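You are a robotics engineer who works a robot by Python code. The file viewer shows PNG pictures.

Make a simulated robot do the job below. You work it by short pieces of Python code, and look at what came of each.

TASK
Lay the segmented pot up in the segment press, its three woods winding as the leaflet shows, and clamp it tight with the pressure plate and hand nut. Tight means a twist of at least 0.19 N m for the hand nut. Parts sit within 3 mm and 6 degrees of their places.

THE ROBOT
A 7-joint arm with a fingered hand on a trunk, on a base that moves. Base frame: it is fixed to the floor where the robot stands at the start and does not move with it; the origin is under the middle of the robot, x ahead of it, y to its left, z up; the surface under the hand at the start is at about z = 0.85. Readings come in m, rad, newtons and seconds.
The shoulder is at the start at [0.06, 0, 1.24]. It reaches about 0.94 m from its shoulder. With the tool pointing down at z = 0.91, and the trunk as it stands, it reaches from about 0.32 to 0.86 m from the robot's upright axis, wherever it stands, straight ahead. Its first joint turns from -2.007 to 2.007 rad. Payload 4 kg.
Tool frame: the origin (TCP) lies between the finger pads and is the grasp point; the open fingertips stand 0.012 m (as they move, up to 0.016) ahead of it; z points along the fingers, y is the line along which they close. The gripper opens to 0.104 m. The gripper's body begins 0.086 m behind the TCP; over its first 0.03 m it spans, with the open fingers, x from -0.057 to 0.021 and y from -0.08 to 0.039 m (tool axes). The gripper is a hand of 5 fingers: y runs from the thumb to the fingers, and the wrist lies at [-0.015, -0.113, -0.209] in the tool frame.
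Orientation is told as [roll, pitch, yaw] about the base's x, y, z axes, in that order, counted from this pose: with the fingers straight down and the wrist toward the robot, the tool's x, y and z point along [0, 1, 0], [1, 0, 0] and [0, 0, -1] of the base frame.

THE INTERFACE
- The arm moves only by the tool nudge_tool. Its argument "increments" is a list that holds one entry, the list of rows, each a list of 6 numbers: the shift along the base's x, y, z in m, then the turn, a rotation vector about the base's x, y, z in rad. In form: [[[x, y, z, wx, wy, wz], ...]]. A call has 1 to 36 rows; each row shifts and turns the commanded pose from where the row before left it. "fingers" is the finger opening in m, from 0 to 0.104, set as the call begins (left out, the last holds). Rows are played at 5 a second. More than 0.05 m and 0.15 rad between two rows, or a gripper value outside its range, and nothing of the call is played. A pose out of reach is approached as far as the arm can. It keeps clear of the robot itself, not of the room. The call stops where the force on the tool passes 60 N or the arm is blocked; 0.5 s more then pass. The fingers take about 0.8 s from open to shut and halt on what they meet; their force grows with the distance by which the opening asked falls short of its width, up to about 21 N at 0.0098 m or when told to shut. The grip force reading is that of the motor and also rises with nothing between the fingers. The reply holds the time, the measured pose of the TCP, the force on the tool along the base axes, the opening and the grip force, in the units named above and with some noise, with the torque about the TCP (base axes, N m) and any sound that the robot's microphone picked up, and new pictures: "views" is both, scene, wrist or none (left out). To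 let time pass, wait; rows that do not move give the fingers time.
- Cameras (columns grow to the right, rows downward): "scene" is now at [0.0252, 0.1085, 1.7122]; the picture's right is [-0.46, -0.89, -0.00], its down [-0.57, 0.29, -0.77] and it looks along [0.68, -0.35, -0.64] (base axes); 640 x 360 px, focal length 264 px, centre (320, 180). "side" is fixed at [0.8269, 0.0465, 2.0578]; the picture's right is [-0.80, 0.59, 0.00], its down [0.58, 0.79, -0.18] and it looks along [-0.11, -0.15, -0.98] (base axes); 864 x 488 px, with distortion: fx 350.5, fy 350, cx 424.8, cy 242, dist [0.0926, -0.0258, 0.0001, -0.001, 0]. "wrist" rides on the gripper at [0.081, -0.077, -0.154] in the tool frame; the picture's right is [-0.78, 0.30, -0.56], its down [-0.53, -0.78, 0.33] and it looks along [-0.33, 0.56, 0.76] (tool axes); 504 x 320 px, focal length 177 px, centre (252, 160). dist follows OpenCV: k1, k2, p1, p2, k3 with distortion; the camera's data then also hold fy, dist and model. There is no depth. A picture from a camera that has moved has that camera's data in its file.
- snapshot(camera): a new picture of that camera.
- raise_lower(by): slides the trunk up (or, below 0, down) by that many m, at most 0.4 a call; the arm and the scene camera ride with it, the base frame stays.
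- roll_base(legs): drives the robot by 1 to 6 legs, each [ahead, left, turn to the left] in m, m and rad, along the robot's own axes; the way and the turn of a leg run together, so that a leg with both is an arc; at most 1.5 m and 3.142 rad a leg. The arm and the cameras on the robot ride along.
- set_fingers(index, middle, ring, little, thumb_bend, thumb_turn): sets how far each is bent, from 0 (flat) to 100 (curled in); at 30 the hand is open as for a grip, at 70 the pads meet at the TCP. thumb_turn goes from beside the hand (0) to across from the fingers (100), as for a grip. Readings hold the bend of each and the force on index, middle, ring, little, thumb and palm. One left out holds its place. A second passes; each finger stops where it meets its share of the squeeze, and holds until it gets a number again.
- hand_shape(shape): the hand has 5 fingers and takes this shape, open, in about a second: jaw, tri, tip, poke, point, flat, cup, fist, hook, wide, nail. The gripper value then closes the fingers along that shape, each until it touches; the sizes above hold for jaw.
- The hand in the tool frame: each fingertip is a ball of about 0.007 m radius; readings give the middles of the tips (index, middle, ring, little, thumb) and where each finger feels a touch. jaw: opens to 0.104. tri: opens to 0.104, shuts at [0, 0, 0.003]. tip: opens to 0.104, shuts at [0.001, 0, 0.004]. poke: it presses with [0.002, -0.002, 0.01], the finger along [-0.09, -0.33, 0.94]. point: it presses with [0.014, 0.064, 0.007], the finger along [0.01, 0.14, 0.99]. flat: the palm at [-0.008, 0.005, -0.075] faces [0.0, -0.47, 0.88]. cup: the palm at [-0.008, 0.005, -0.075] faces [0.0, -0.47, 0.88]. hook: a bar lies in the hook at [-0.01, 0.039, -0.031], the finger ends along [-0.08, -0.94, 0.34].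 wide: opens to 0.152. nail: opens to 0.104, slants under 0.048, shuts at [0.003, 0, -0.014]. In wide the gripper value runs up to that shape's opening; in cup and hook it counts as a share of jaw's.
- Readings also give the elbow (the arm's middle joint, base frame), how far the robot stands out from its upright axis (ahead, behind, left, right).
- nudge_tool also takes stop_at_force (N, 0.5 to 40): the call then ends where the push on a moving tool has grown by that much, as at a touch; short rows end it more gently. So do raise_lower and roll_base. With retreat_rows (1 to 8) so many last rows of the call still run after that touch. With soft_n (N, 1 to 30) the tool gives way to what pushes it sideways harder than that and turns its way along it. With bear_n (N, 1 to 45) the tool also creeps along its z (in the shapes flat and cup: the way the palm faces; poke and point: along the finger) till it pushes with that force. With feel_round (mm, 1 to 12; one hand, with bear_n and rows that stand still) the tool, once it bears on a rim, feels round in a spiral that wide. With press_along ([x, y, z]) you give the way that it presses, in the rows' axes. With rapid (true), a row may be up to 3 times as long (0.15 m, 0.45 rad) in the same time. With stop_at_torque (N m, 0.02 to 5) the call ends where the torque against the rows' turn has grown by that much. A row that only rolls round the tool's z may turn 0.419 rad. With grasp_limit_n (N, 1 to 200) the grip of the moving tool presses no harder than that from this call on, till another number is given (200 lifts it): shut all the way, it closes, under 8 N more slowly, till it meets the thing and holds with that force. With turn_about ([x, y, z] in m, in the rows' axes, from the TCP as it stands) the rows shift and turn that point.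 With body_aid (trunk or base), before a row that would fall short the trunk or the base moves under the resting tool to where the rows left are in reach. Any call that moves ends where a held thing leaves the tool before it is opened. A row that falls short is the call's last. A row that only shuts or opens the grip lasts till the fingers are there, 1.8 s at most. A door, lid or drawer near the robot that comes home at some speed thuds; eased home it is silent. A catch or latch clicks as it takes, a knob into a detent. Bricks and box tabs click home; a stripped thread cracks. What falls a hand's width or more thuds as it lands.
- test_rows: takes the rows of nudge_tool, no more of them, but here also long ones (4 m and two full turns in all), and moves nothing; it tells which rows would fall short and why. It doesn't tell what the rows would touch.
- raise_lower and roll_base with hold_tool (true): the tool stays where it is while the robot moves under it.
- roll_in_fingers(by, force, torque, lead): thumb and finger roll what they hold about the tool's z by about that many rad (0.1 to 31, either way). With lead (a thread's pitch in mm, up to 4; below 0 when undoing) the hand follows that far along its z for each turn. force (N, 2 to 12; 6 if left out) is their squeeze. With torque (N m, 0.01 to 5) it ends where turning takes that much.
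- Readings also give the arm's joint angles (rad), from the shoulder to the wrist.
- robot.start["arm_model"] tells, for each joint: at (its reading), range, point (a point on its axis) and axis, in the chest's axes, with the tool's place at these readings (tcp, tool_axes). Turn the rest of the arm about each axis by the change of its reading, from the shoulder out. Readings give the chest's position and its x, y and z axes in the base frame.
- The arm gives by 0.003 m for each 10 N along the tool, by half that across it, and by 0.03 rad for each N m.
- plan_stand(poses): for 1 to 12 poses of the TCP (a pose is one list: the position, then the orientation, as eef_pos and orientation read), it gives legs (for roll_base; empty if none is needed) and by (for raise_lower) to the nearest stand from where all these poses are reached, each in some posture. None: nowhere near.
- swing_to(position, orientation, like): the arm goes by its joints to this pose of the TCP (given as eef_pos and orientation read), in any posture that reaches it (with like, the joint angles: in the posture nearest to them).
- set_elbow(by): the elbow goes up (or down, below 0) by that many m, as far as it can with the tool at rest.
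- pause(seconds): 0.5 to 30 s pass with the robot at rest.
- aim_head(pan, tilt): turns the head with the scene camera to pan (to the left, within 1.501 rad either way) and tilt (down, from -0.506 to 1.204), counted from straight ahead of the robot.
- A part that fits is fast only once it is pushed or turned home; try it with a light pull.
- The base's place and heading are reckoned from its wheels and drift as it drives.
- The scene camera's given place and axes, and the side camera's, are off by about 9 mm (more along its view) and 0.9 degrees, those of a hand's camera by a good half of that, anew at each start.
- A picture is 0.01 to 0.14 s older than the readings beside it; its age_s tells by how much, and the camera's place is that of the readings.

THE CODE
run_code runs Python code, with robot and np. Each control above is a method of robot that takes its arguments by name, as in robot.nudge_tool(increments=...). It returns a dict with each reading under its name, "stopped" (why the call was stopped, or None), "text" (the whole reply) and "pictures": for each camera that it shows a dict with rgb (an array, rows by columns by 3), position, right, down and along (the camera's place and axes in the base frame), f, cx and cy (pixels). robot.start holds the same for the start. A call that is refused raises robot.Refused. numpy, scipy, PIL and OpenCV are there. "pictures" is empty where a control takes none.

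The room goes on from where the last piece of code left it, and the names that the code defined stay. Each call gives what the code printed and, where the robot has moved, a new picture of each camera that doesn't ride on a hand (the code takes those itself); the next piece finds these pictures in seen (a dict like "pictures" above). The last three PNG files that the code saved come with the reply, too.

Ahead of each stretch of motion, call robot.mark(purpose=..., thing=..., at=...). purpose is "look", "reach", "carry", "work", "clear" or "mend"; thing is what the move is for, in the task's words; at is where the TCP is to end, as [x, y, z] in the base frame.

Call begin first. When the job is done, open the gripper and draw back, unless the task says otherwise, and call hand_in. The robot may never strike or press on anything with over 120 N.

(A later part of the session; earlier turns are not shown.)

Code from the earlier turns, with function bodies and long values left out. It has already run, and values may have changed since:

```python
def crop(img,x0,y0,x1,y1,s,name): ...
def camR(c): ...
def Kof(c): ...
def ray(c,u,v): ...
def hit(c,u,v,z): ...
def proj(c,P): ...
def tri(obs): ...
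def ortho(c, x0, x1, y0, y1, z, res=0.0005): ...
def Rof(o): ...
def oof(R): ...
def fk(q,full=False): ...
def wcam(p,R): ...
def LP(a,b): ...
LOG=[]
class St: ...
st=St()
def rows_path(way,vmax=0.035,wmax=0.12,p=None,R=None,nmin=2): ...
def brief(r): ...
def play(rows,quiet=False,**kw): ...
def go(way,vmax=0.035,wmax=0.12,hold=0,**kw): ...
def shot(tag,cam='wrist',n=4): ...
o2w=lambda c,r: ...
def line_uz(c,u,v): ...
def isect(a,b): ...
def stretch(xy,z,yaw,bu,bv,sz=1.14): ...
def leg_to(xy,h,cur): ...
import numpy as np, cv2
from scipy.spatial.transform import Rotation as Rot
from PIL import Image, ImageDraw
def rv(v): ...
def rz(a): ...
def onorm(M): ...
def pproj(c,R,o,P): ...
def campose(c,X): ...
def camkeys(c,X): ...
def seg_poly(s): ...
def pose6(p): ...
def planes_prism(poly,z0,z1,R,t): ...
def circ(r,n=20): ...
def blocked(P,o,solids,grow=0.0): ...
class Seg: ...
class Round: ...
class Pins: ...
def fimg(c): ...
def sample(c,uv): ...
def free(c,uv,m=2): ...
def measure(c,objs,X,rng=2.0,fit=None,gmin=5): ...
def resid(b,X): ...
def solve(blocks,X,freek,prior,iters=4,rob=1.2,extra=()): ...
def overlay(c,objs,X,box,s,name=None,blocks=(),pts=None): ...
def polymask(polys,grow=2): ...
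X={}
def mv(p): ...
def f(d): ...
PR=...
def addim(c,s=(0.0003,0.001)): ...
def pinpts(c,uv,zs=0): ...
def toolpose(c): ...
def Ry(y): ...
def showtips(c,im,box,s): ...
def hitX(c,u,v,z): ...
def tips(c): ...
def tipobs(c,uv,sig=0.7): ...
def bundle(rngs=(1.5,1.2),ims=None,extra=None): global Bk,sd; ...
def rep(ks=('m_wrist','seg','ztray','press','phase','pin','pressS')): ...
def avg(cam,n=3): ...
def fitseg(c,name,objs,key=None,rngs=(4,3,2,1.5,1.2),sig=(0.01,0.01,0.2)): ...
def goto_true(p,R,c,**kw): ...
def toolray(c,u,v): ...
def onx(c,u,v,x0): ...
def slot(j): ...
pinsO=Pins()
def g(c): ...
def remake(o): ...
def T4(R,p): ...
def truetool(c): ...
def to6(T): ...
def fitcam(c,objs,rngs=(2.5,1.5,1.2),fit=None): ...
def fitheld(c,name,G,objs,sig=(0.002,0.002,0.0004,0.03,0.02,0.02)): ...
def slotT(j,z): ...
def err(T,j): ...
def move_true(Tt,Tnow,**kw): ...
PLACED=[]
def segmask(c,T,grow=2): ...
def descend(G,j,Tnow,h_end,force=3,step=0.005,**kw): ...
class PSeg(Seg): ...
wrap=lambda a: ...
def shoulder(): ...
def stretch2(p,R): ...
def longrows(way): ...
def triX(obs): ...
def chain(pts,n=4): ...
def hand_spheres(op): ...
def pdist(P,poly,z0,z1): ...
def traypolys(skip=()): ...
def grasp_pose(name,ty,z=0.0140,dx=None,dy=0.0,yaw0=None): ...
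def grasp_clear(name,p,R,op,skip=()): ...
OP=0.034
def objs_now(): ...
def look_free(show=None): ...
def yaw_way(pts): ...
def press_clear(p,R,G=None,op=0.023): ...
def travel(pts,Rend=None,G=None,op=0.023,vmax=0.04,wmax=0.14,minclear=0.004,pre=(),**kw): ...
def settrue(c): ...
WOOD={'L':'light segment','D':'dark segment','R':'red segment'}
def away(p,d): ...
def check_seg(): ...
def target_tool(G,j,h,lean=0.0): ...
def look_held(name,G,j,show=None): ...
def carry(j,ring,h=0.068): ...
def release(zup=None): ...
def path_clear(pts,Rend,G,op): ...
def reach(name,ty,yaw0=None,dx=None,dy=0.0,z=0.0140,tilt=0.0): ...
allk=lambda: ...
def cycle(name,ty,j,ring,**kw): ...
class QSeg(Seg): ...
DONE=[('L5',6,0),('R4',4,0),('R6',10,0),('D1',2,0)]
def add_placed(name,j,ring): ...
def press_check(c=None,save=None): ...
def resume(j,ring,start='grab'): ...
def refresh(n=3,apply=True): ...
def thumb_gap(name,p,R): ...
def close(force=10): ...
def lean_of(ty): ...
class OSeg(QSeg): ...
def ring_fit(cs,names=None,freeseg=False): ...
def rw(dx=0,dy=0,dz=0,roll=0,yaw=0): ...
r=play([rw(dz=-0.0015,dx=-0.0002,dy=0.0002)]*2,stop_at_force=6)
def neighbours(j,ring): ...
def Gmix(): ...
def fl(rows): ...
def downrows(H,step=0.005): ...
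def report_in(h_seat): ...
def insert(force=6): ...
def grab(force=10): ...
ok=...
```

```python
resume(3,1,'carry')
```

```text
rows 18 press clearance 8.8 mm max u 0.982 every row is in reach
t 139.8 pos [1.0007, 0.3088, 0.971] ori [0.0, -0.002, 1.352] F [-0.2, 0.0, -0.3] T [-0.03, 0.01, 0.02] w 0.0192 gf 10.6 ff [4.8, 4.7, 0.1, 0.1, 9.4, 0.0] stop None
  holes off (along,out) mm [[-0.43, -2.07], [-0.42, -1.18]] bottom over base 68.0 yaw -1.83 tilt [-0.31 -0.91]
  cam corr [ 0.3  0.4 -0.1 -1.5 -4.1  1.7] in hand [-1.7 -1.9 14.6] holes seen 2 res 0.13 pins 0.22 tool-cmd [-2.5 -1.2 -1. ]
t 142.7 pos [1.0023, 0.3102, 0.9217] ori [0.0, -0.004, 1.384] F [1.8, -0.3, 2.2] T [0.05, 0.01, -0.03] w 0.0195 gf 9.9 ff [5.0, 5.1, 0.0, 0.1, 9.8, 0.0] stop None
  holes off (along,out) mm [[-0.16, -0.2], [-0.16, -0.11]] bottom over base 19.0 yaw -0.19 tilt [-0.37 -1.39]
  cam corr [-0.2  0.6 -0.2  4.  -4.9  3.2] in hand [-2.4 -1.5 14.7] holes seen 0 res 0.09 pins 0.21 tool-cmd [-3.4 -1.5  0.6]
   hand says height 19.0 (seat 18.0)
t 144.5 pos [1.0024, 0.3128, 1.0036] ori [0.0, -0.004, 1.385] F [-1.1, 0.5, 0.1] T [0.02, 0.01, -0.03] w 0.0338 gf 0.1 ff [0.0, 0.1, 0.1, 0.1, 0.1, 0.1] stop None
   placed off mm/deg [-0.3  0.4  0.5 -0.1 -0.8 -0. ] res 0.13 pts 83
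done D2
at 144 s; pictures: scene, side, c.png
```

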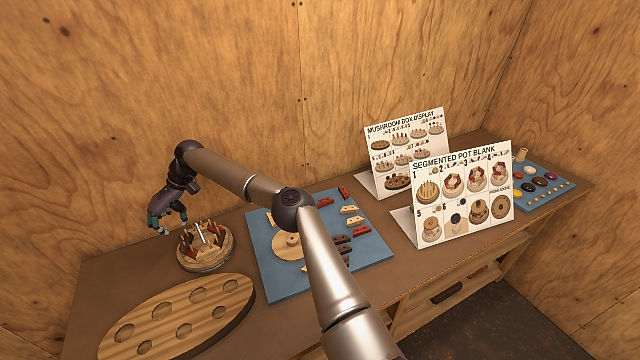

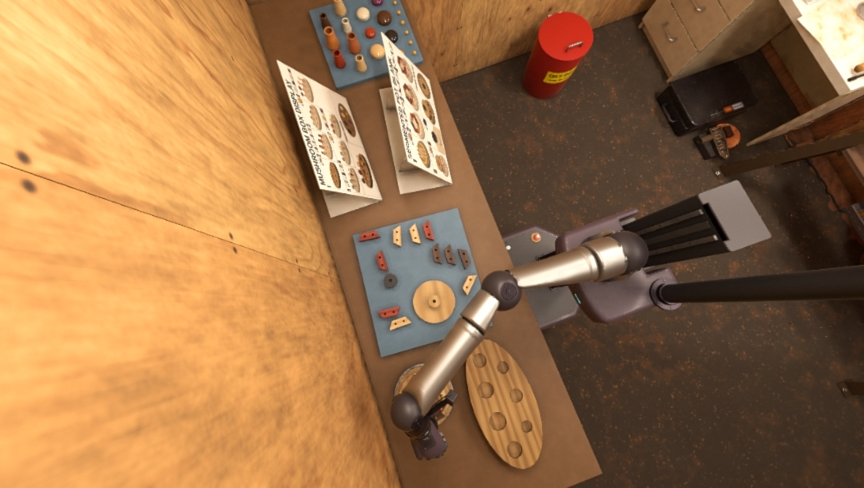

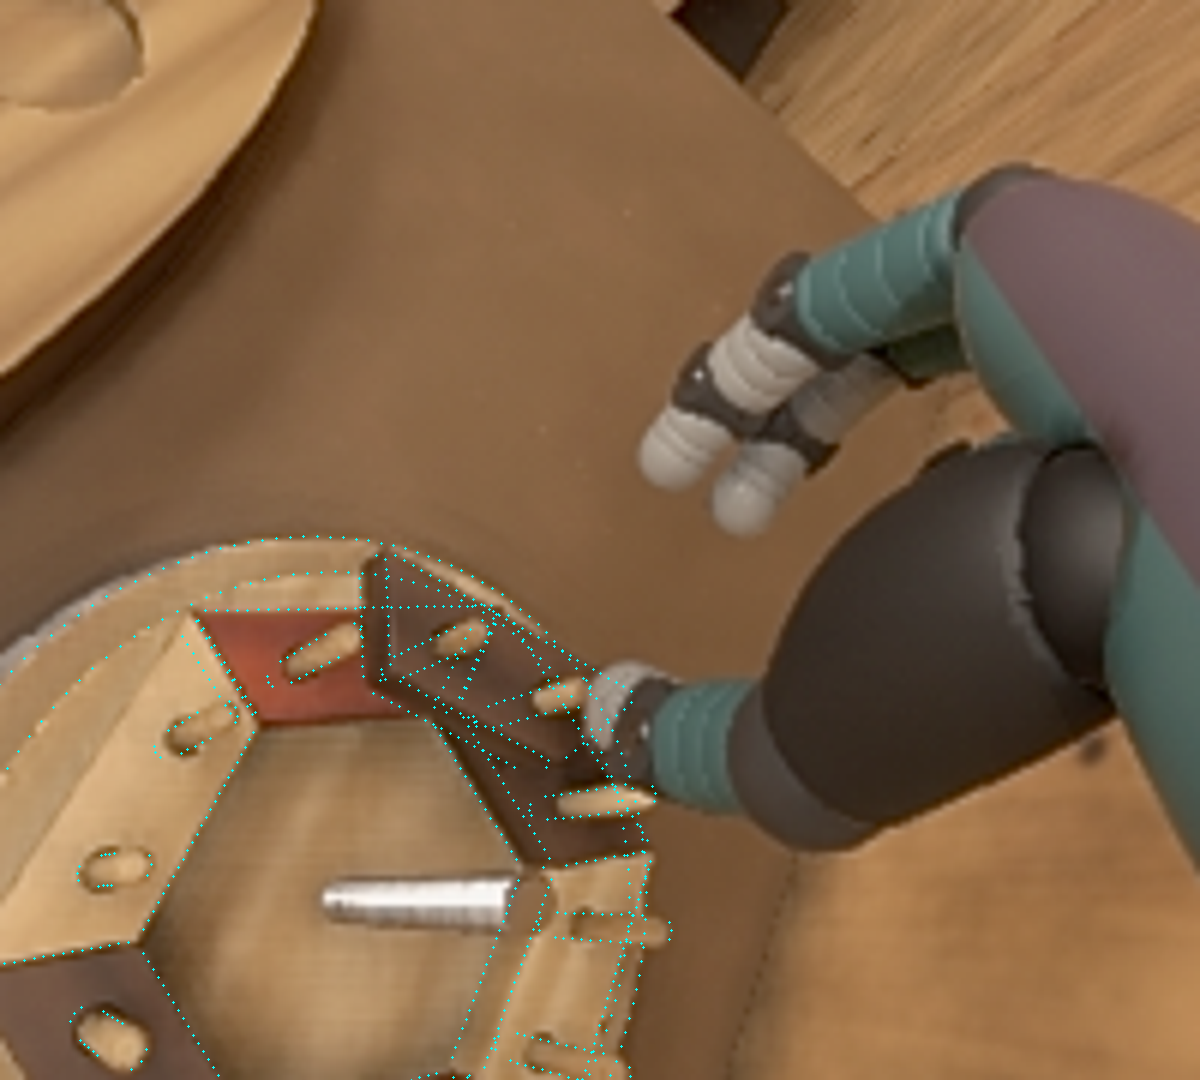

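```python
cycle('L2','A',1,1,dy=-0.003)
```

```text
rows 10 press clearance 12.6 mm max u 0.903 every row is in reach
t 147.7 pos [0.9248, 0.0329, 0.9166] ori [-0.002, -0.005, 1.255] F [0.3, -0.5, 0.5] T [0.01, -0.01, 0.01] w 0.0338 gf 0.0 ff [0.0, 0.0, 0.1, 0.0, 0.0, 0.1] stop None
  elbow [0.5525, -0.0323, 1.1518] joints [0.574, 1.525, 1.421, 0.728, -0.78, 1.41, -1.471]
   L2 moved mm/deg [-0.1  0.1  0.3] res 0.10 holes 1 edge pts 92 cam corr [-1.  -0.1  0.4 -1.  -1.9  1.5] tool-cmd [-3.3 -0.7 -0.1]
   clearance {'thumb-R1': np.float64(-5.1)} thumb to own 8.3, to R1 5.1
   entry 1.6 end 6.5
t 150.2 pos [0.9271, 0.0389, 0.8824] ori [0.0, -0.005, 1.257] F [-0.3, -0.7, 0.4] T [-0.02, 0.02, -0.02] w 0.0338 gf 0.0 ff [0.1, 0.0, 0.0, 0.0, 0.2, 0.0] stop None
t 151.5 pos [0.927, 0.0388, 0.8822] ori [0.0, -0.005, 1.255] F [0.1, -1.2, 0.8] T [0.0, 0.01, 0.0] w 0.0194 gf 10.1 ff [5.7, 3.5, 0.0, 0.0, 9.1, 0.0] stop None
   touch [[0.0092, 0.0113, 0.0036], [-0.0088, 0.0118, 0.0044], None, None, [-0.0003, -0.0131, 0.0034]]
   in hand [-0.  -0.7 13.9] turn 2.7 res 0.16 holes 2
   neighbour R1 [0.7 0.  0.5] 0.07
  rows 11 press clearance 8.0 mm max u 0.977 every row is in reach
t 154.8 pos [1.0438, 0.2748, 0.967] ori [0.0, -0.004, 0.285] F [0.6, 0.6, -0.6] T [0.0, -0.02, 0.02] w 0.0187 gf 9.7 ff [5.9, 3.5, 0.0, 0.0, 9.4, 0.0] stop None
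  holes off (along,out) mm [[-1.03, -0.46], [-1.01, -0.58]] bottom over base 65.9 yaw 0.27 tilt [-1.5   1.59]
  cam corr [ 0.1  1.7  1.1  0.6 -4.2  3.1] in hand [ 0.7 -1.6 13.7] holes seen 2 res 0.12 pins 0.27 tool-cmd [-2.3  0.4 -2.5]
t 157.7 pos [1.0432, 0.2725, 0.9222] ori [-0.013, -0.014, 0.285] F [1.7, 3.6, 2.8] T [0.05, 0.0, 0.04] w 0.0187 gf 10.0 ff [6.6, 4.8, 0.0, 0.1, 8.6, 0.0] stop None
  holes off (along,out) mm [[0.14, -0.0], [0.14, -0.14]] bottom over base 19.8 yaw 0.30 tilt [-0.63  0.78]
  cam corr [ 1.5  1.1 -0.7  2.1 -3.3  3.6] in hand [ 1.2 -0.9 13.6] holes seen 1 res 0.16 pins 0.38 tool-cmd [-3.6  0.2 -0.3]
   hand says height 19.7 (seat 18.0)
t 159.5 pos [1.0466, 0.2724, 1.0037] ori [-0.016, -0.01, 0.284] F [0.3, 0.0, -0.4] T [-0.02, 0.02, 0.0] w 0.0351 gf 0.1 ff [0.1, 0.0, 0.0, 0.0, 0.1, 0.0] stop None
   placed off mm/deg [-0.1  0.   2.9 -0.   0.6 -0.1] res 0.13 pts 79
HALT at release
at 160 s; pictures: scene, side, a.png, b.png, c.png
```

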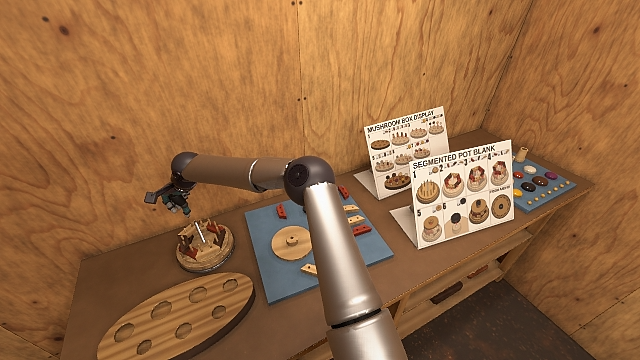

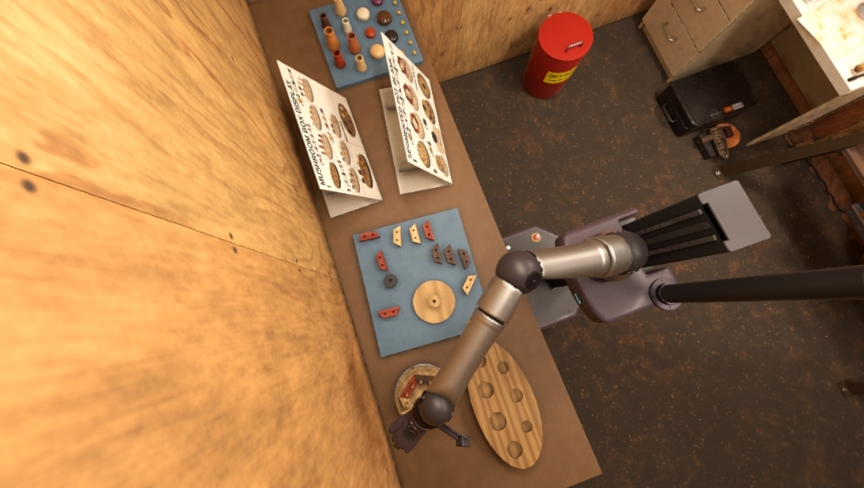

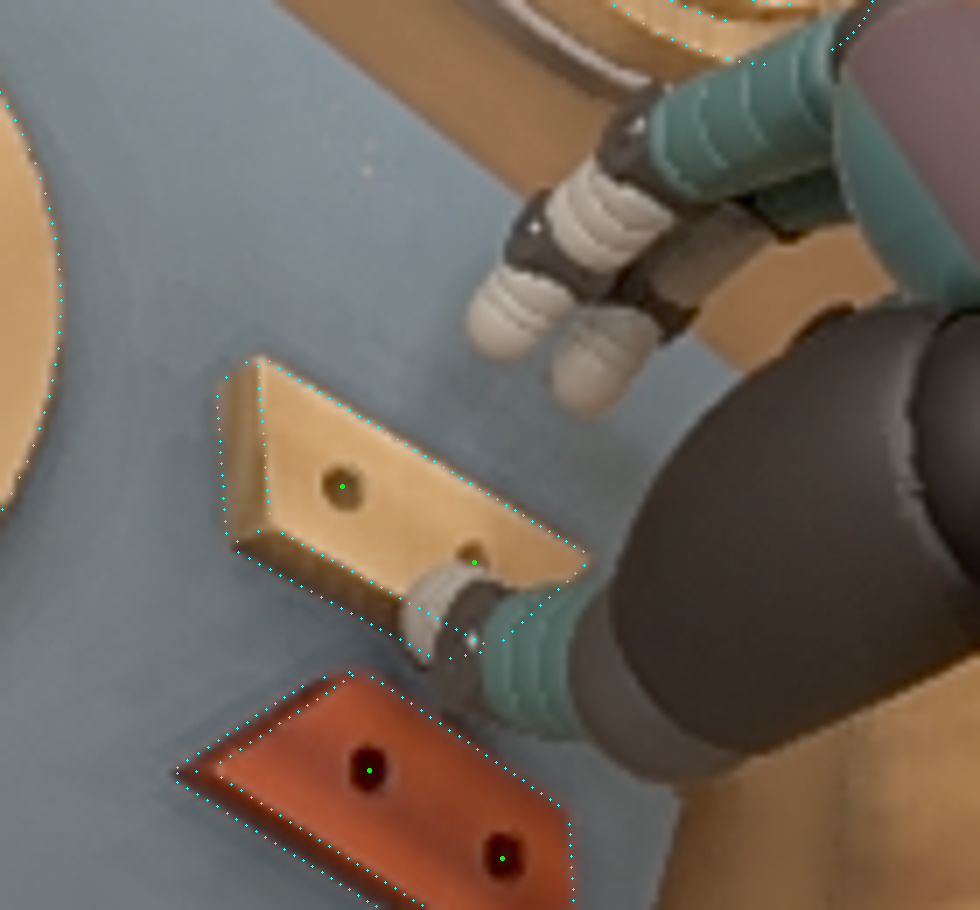

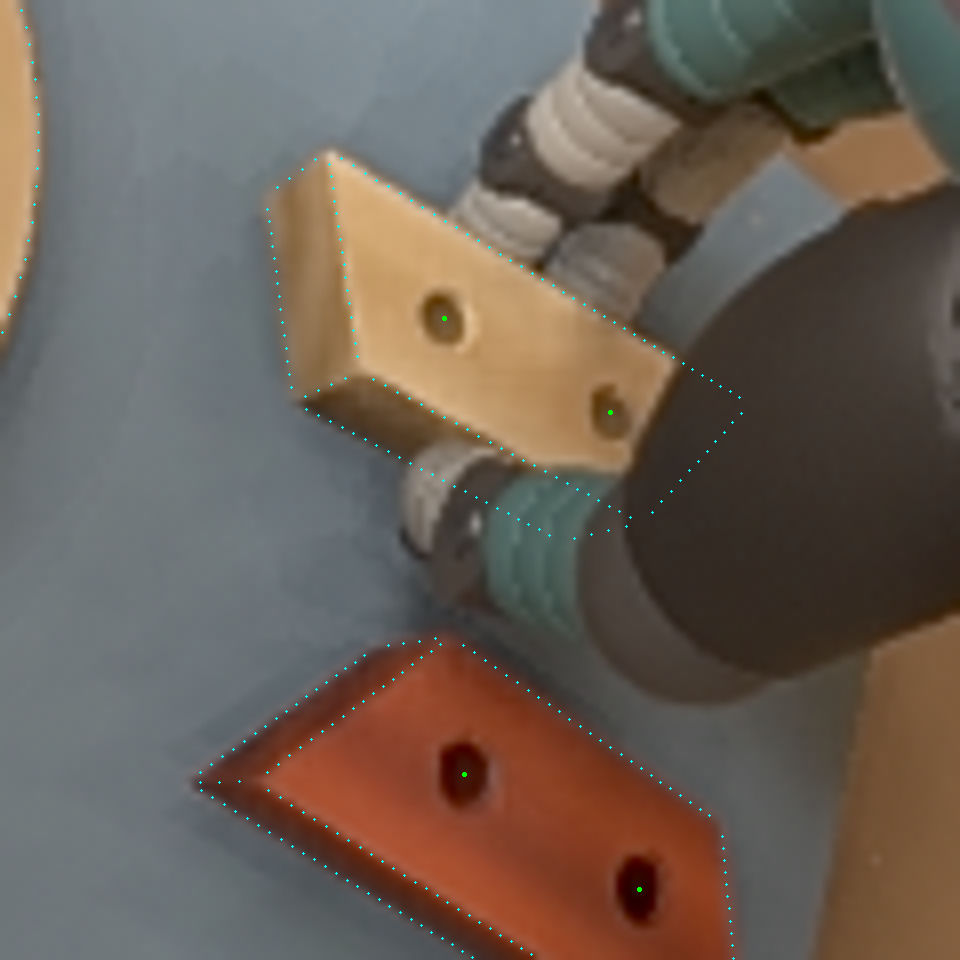

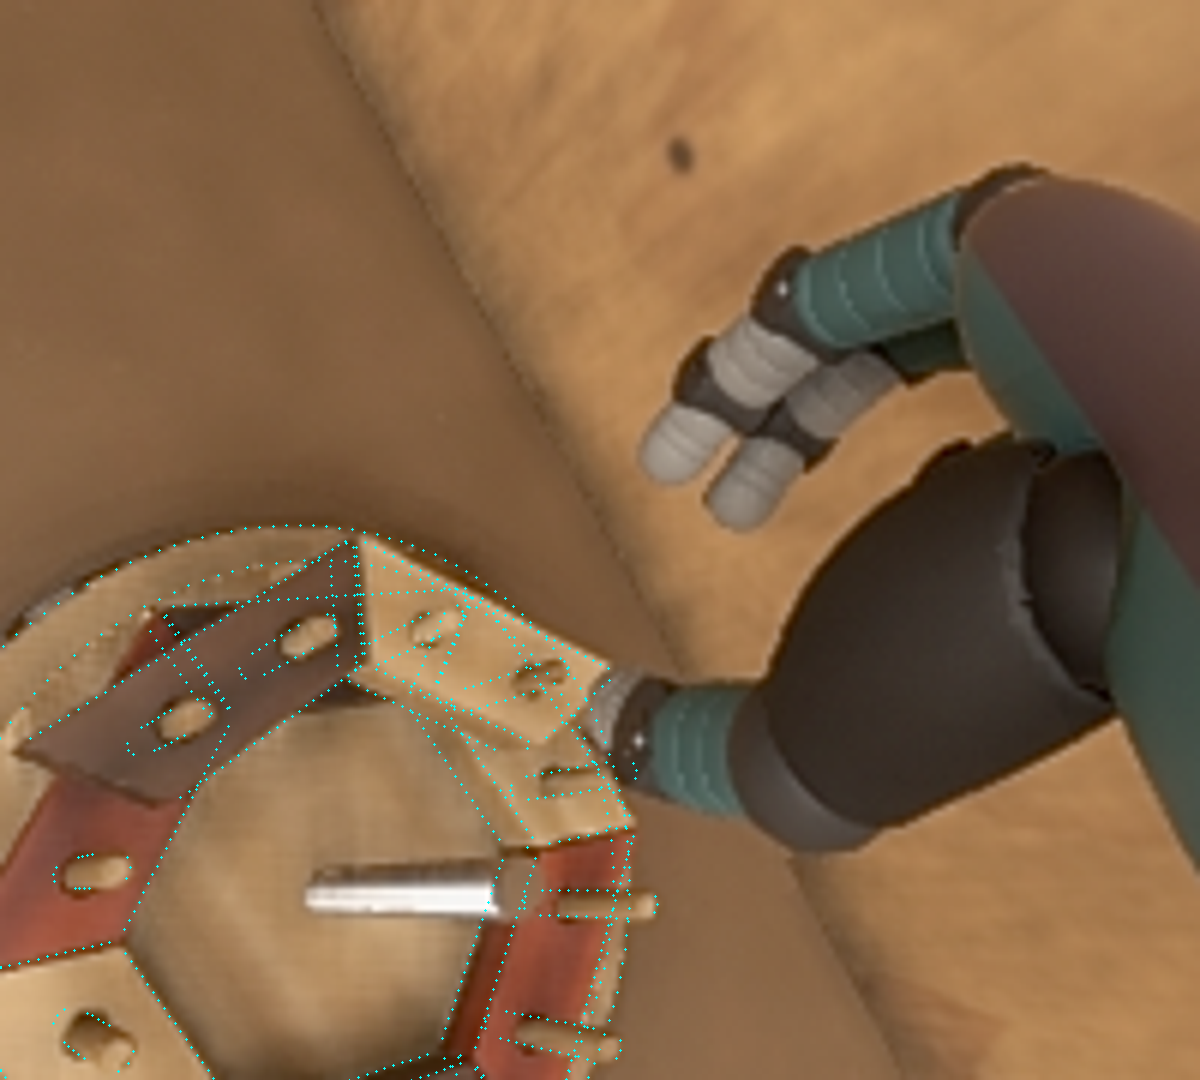

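```python
refresh(1,apply=False);c=st.c
crop(g(c)['rgb'],175,165,265,240,14,'a.png');overlay(g(c),[o for o in PLACED if o.name in('L2','D2')],X,(175,165,265,240),14,'b.png')
cs=shot('cx','scene',6);crop(g(cs)['rgb'],170,205,240,275,14,'c.png')
for nm in ('L2','D2'):
    k='P'+nm;old=X[k].copy();B,s,e=fitseg(c,nm,c['objs'],k,rngs=(2.5,1.5,1.2),sig=(0.0005,0.0005,0.004,0.01,0.03,0.03));print(nm,np.round((X[k]-old)*([1000]*3+[57.3]*3),1),np.round(s*([1000]*3+[57.3]*3),1),e);X[k]=old
```

```text
press shift mm [0.5 0.8 0. ] turn deg -0.20 +- 0.12 [[-0.3, 0.9, 0.6, -1.0, -2.3, 0.7]]
L2 [-0.1  0.1  2.9  0.   0.9 -0.2] [0.4 0.3 0.9 0.4 0.8 0.7] 0.13240267010224172
D2 [ 0.5  0.   3.8 -0.1 -0.5  1.1] [0.4 0.4 0.9 0.2 1.2 1.5] 0.14175029725376212
at 160 s; pictures: a.png, b.png, c.png
```

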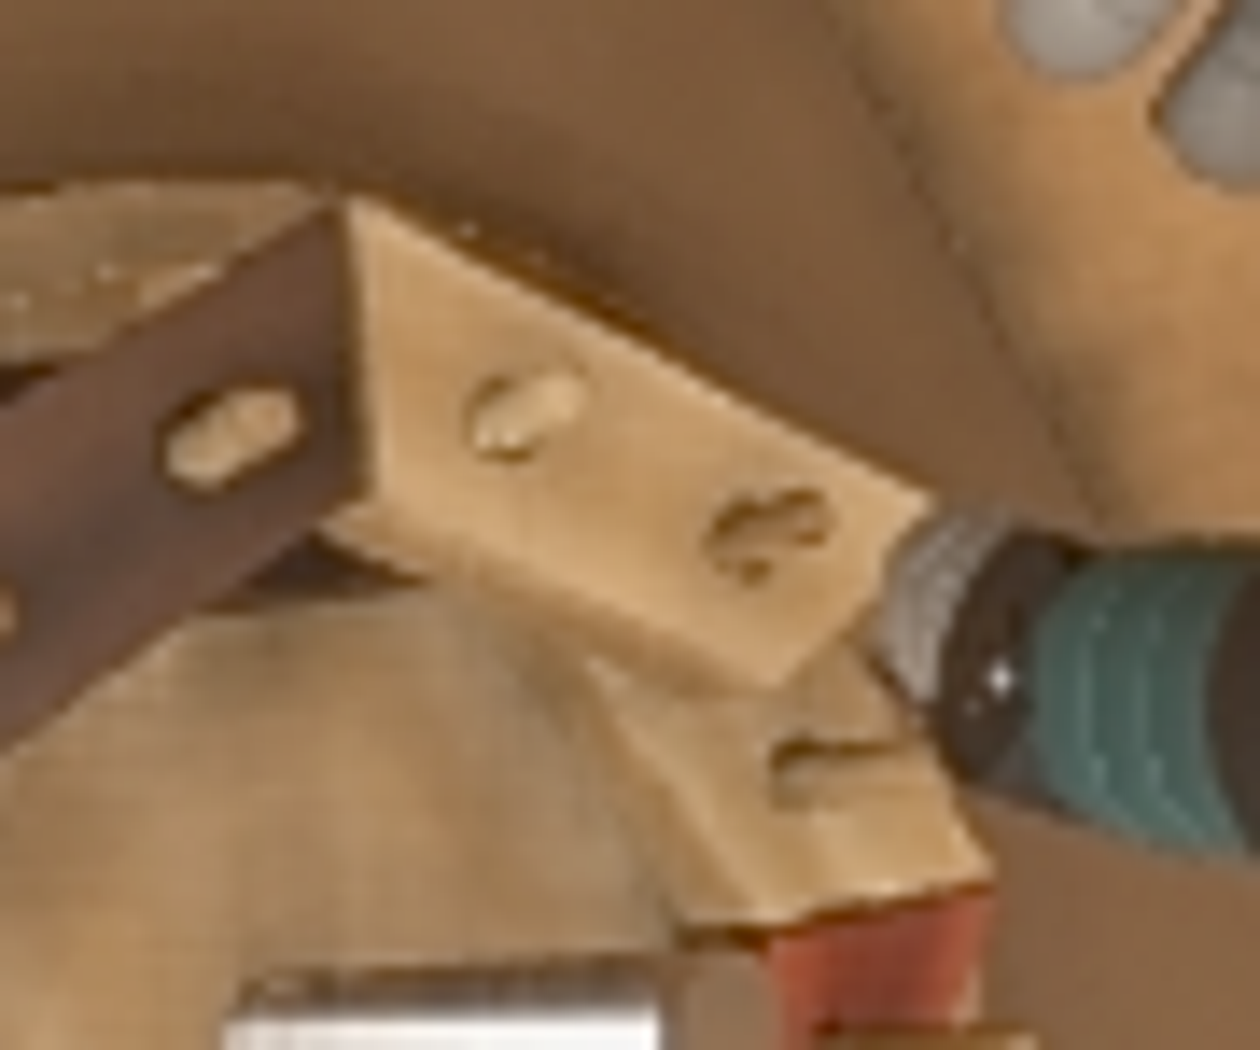

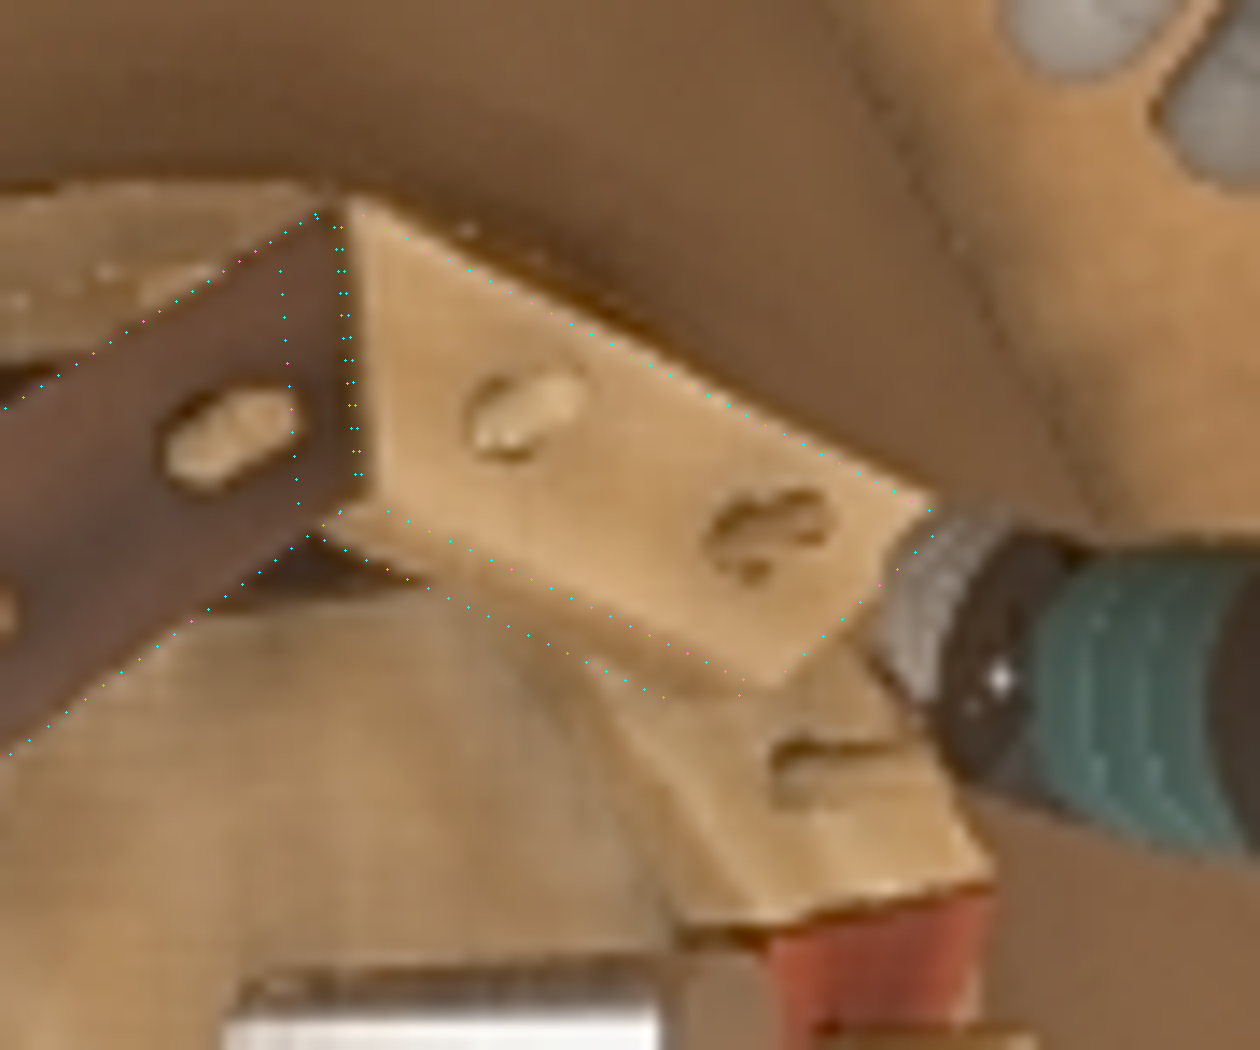

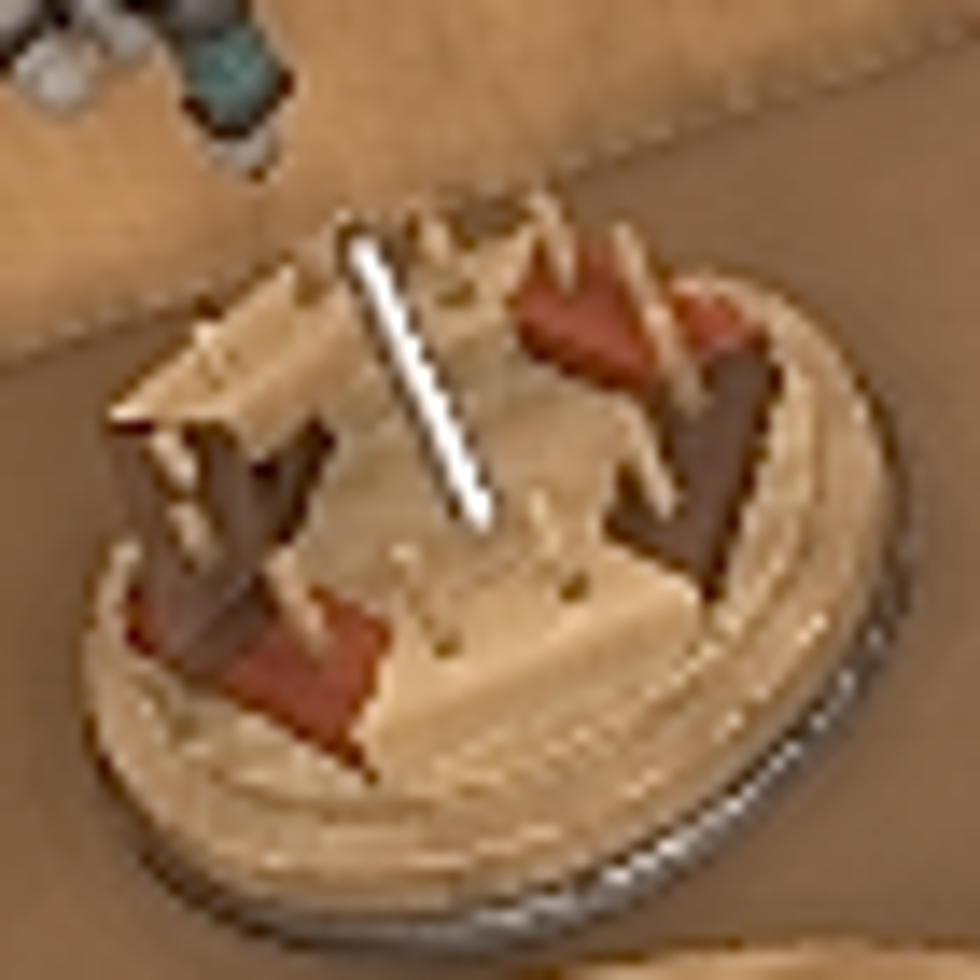

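```python
c=st.c;B=measure(c,c['objs'],X,1.5)
for b in B: r_=resid(b,X);print(b['ob'].name,len(r_),'%.2f'%np.median(np.abs(r_)),end=' | ')
def ov2(c,B,box,s,name):
    im=overlay(g(c),[],X,box,s);d=ImageDraw.Draw(im);R,o=campose(c,X)
    for b in B:
        uv=pproj(c,R,o,b['fn'](X)[b['ok']]);r_=resid(b,X)
        for a,n,e in zip(uv,b['n'],r_):
            p=(a-box[:2])*s;q=p-n*e*s*3;d.line([*p,*q],fill=(255,0,255),width=2);d.ellipse([p[0]-1,p[1]-1,p[0]+1,p[1]+1],fill=(0,255,255))
    im.save(name)
ov2(c,B,(105,165,265,320),8,'a.png')
ch=[c for c in LOG if c['tag'][0]=='h'][-2];ov2(ch,measure(ch,ch['objs'],X,1.5),(105,150,295,320),7,'b.png')
```

```text
press 200 0.29 | pins 125 0.45 | L5 85 0.11 | R4 39 0.46 | R6 73 0.26 | D1 14 0.30 | L1 40 0.31 | D3 112 0.22 | D2 74 0.33 | L2 79 0.64 |
at 160 s; pictures: a.png, b.png
```

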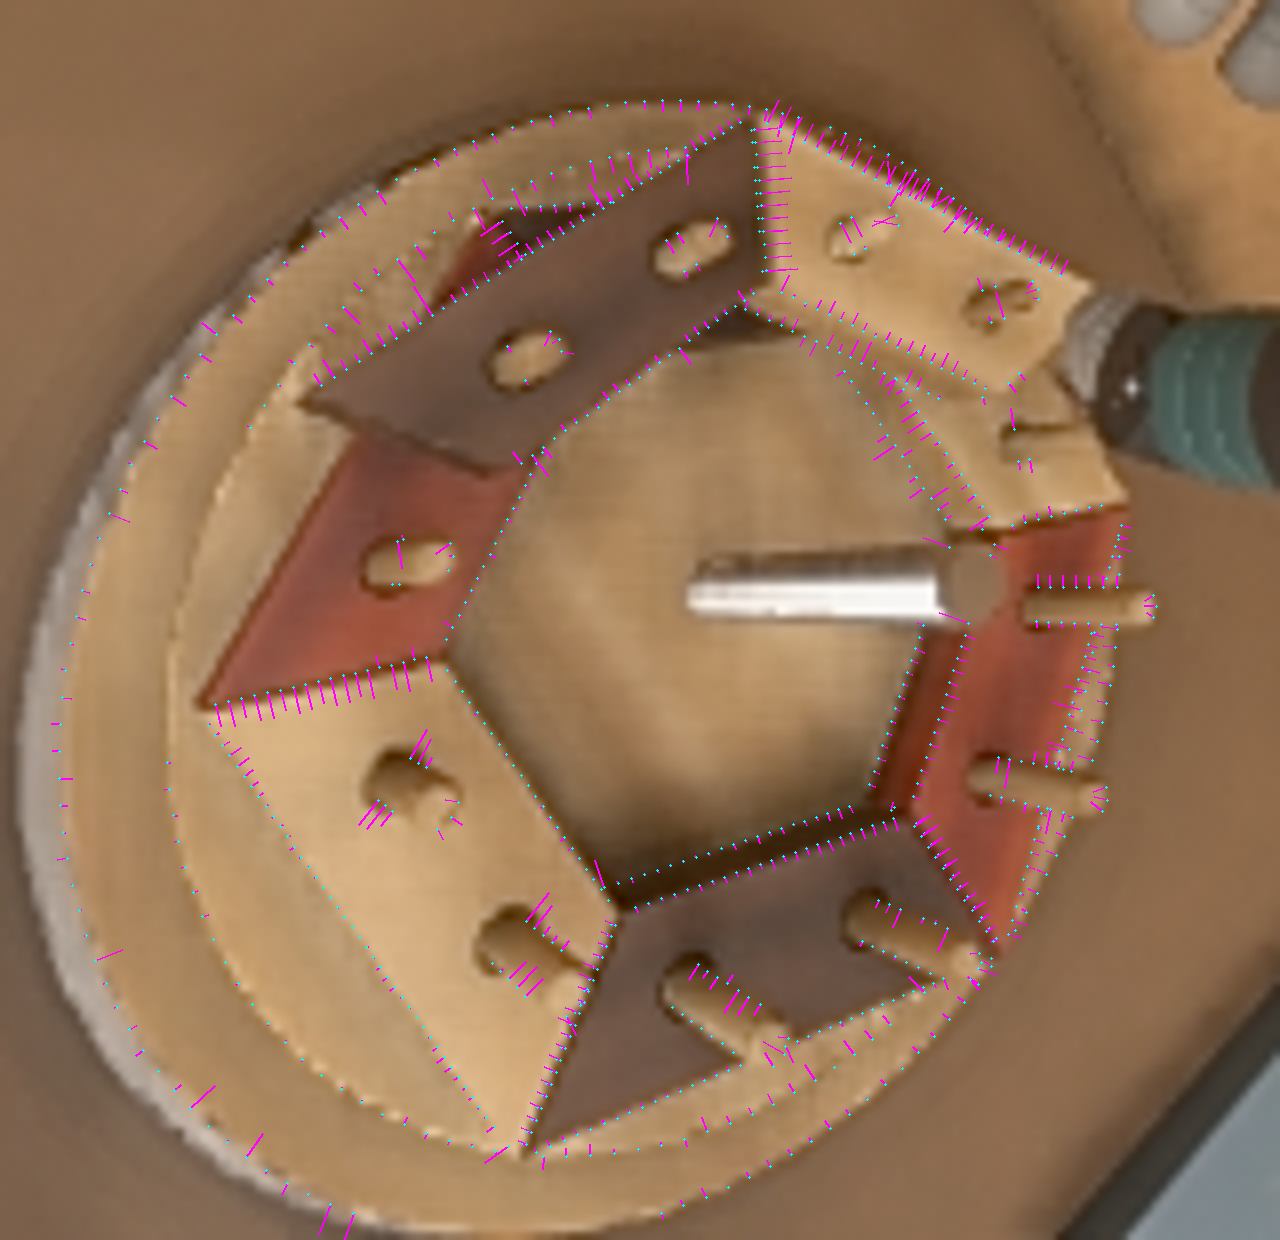

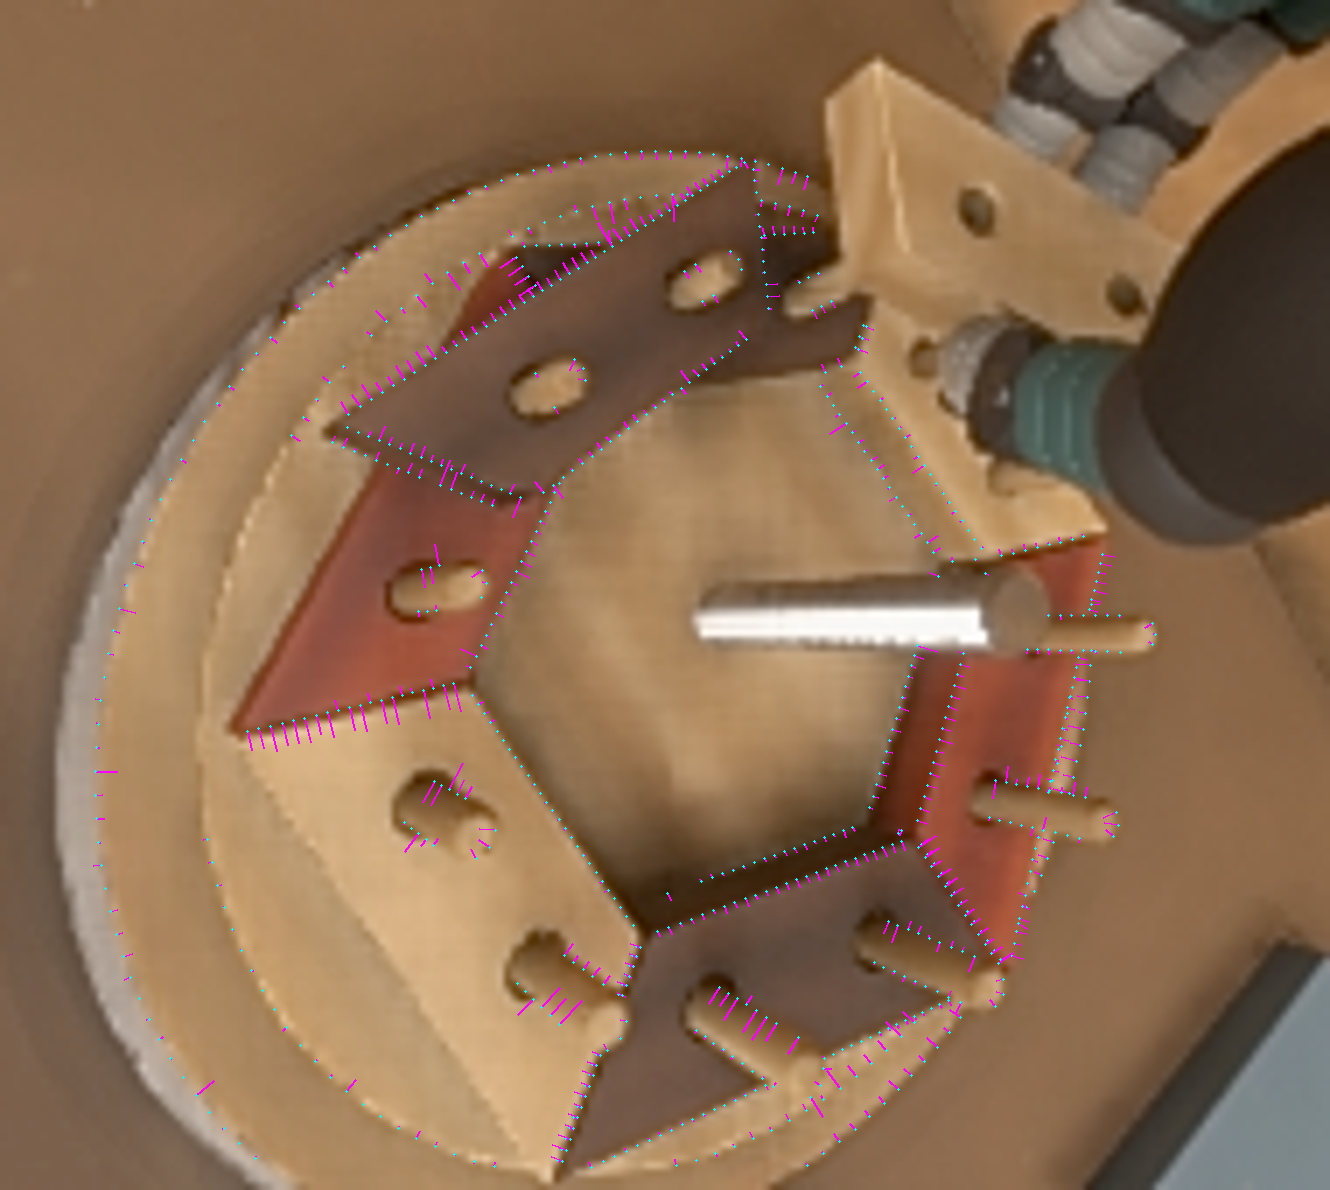

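```python
def fitcam(c,objs,rngs=(2.5,1.5,1.2),fit=None):
    k='n_'+c['tag'];dn={d[0]:d for d in DONE};pr=dict(PR);fk_=[k]
    if k not in X: addim(c,(0.0008,0.002));pr=dict(PR)
    ob=[OSeg(*dn[o.name]) if type(o).__name__=='PSeg' else o for o in objs]
    for o in ob:
        if type(o).__name__=='OSeg': X['O'+o.name]=np.zeros(3);pr['O'+o.name]=(0,[0.0005,0.0005,0.015]);fk_.append('O'+o.name)
    for rng in rngs:
        B=measure(c,ob,X,rng,fit=fit)
        for b in B:
            if type(b['ob']).__name__=='OSeg': b['w']=b['w']*0.6
        s=solve(B,X,fk_,pr,iters=2,rob=1.5)
    return B
_rel=release
def release(zup=None):
    name,ty=st.gp['name'],st.gp['ty'];Rt=st.true[:3,:3];p=st.true[:3,3];zup=zup or (0.985 if ty=='B' else 1.002)
    robot.mark(purpose='clear',thing=WOOD[name[0]],at=[float(p[0]),float(p[1]),zup])
    d=Rt@np.array([0,-0.0028 if ty=='B' else 0.001,0]);H=zup-p[2]-0.004;n=int(np.ceil(H/0.03))+1;wz=np.r_[0.5,np.ones(n-1)];wz/=wz.sum()
    rows=[[d[0],d[1],0.0005,0,0,0],[0,0,0.0035,0,0,0]]+[[0,0,H*a,0,0,0] for a in wz]
    r=play(fl(rows),fingers=OP)
    add_placed(name,st.j,st.ring);c=look_free();settrue(c);st.c=c;k='P'+name;old=X[k].copy()
    B,s,e=fitseg(c,name,c['objs'],k,rngs=(2.5,1.5),sig=(0.0008,0.0008,0.004,0.01,0.02,0.02));print('   placed off mm/deg',np.round((X[k]-old)*([1000]*3+[57.3]*3),1),'res %.2f'%e,'pts',sum(len(b['pt']) for b in B));dz=X[k][2]-old[2];X[k]=old
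    overlay(g(c),[pinsO,PLACED[-1]],X,(110,110,320,300) if ty=='A' else (140,90,340,270),6,'c.png')
    return abs(dz)<0.003 and e<0.35
fitcam(st.c,st.c['objs']);settrue(st.c);print(np.round(X['n_'+st.c['tag']]*1000,1),{d[0]:np.round(X['O'+d[0]]*[1000,1000,57.3],1).tolist() for d in DONE})
ok=reach('R1','A',dx=0.004);print(ok)
```

```text
[ 0.1  0.7 -0.7 -1.9 -0.7 -0.8] {'L5': [-0.1, -0.0, -0.0], 'R4': [-0.8, -0.2, -0.1], 'R6': [-0.0, 0.8, -0.2], 'D1': [-0.3, 0.3, 0.1], 'L1': [-0.1, 0.0, 0.2], 'D3': [0.2, 0.1, -0.3], 'D2': [1.6, 0.5, -0.5], 'L2': [0.7, 1.3, -0.4]}
  rows 18 press clearance 18.4 mm max u 1.007 every row is in reach
t 163.7 pos [0.9275, -0.0147, 0.9154] ori [0.0, -0.002, -1.993] F [-0.3, 0.3, -0.9] T [0.02, 0.0, 0.04] w 0.0351 gf 0.0 ff [0.0, 0.0, 0.1, 0.0, 0.1, 0.0] stop None
  elbow [0.6401, 0.1398, 1.2649] joints [0.007, 1.206, 0.202, 0.785, -0.834, 1.41, 2.04]
   R1 moved mm/deg [-0.7  0.1 -0.1] res 0.14 holes 1 edge pts 97 cam corr [ 0.4  1.1 -0.2 -0.2 -0.7 -1.3] tool-cmd [-3.4 -0.8 -0.8]
True
at 164 s; pictures: scene, side, a.png
```

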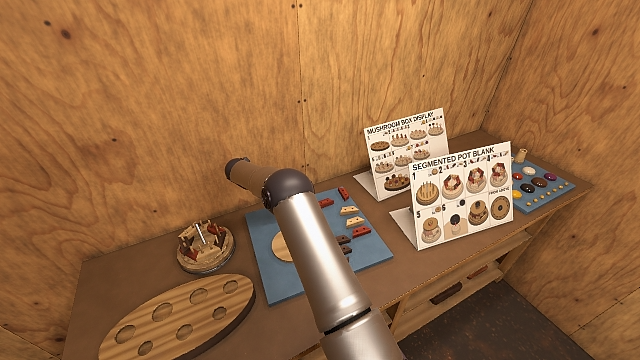

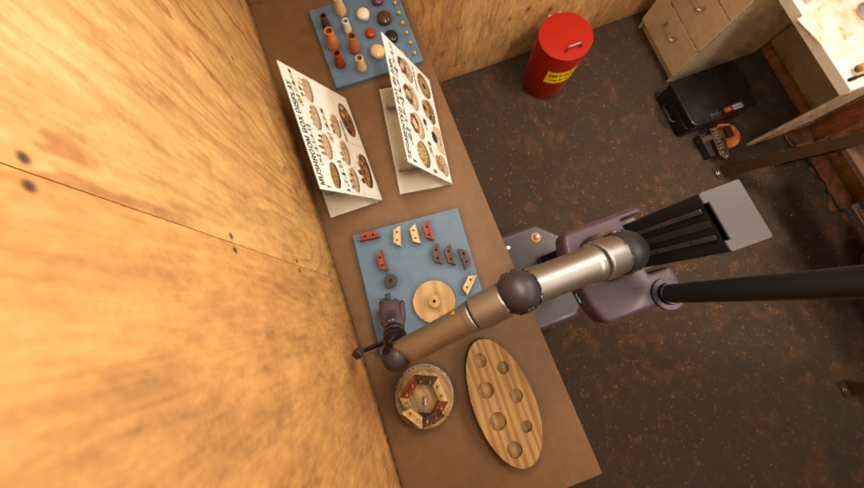

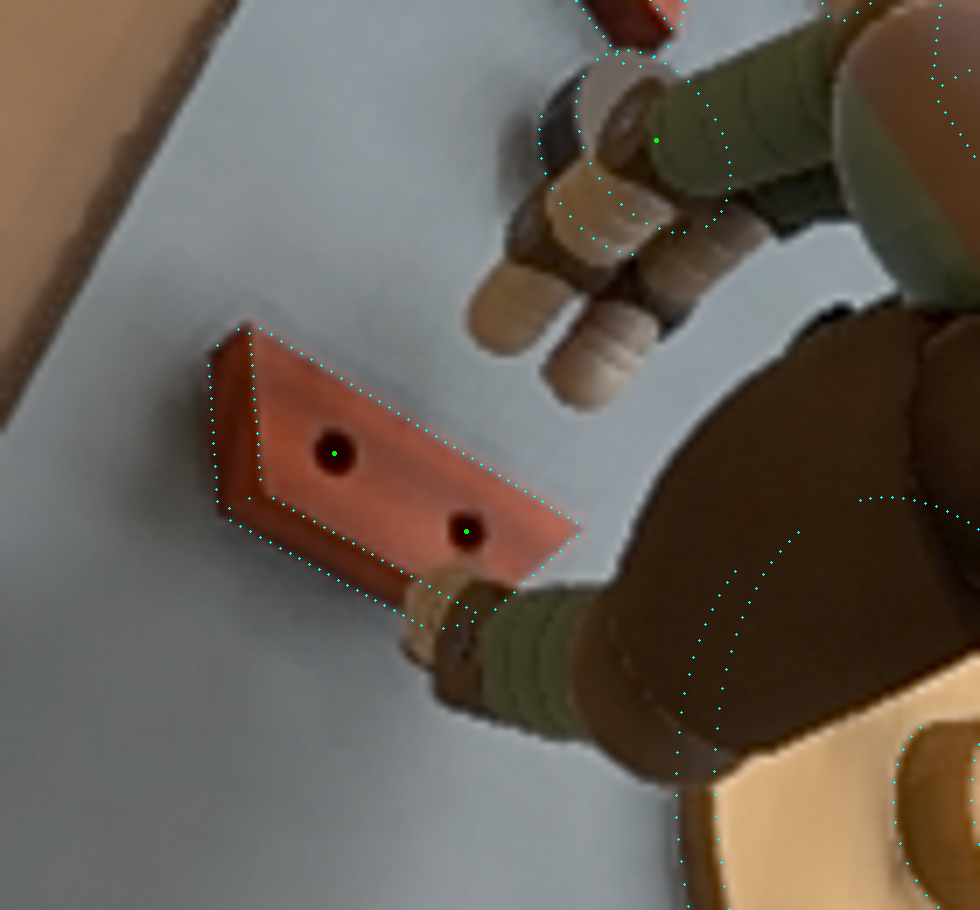

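```python
class ZSeg(QSeg):
    def __init__(s,name,j,ring): QSeg.__init__(s,name,j,ring);s.keys=['press','phase','Z'+name,'seg']
    def pose(s,X):
        R,t=QSeg.pose(s,X);o=X['Z'+s.name];return R@rv(o[3:]),t+R@o[:3]
def stack_fit(cs,extra=(),verbose=True):
    Y={k:v.copy() for k,v in X.items()};dn={d[0]:d for d in DONE};pr=dict(PR)
    for d in DONE: Y['Z'+d[0]]=np.zeros(6);pr['Z'+d[0]]=(0,[0.0006,0.0006,0.003,0.01,0.01,0.015])
    pr['press']=(X['press'],[0.001,0.001,1e-3]);pr['phase']=(X['phase'],[0.02])
    for rng in (2,1.5,1.2):
        B=[b for c in cs for b in measure(c,[ZSeg(*dn[o.name]) if type(o).__name__=='PSeg' else o for o in c['objs']],Y,rng,fit=['press','pins']+list(dn)+['plate'])]
        s=solve(B,Y,['press','phase']+['n_'+c['tag'] for c in cs]+['Z'+d[0] for d in DONE]+list(extra),pr,iters=2,rob=1.5)
    for d in DONE: print(d,np.round(Y['Z'+d[0]]*([1000]*3+[57.3]*3),1),'z+- %.1f'%(s['Z'+d[0]][2]*1000))
    print('press',np.round((Y['press']-X['press'])*1000,1),'phase',np.degrees(Y['phase']-X['phase']),[(k,Y[k]) for k in extra]);return Y
cs=[c for c in LOG if c['cam']=='wrist' and c['tag'][0] in 'fhpg' and 'objs' in c and any(o.name=='D3' and type(o).__name__=='PSeg' for o in c['objs'])];print([c['tag'] for c in cs])
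Y=stack_fit(cs)
cp=[c for c in cs if c['tag'][0]=='g'][-1];overlay(g(cp),[ZSeg(*d) for d in DONE[:-1]],Y,(200,20,340,130),10,'a.png');crop(g(cp)['rgb'],200,20,340,130,10,'b.png')
```

```text
['f56', 'p57', 'g58', 'h59', 'h60', 'f61', 'p62', 'g63', 'h64', 'h65', 'f66', 'p67']
('L5', 6, 0) [-0.  -0.1  1.  -1.  -0.2 -0.3] z+- 0.1
('R4', 4, 0) [-1.  -0.2  1.1 -0.2  0.2 -0.1] z+- 0.1
('R6', 10, 0) [-0.7  0.1  1.3 -0.4  0.9  0.1] z+- 0.1
('D1', 2, 0) [ 0.4  0.4  1.1  0.5 -0.2  0.2] z+- 0.2
('L1', 0, 0) [-0.3  0.4  1.1  1.3 -0.2  0.1] z+- 0.2
('D3', 8, 0) [-0.3 -0.2  1.2 -0.5  0.9 -0.2] z+- 0.1
('D2', 3, 1) [-0.3  0.6  1.7  0.1 -0.7 -0.1] z+- 0.1
('L2', 1, 1) [-0.1  0.1  4.2  0.2  0.1 -0.1] z+- 0.9
press [ 0.5  0.7 -0.7] phase [-0.0595] []
at 164 s; pictures: a.png, b.png
```

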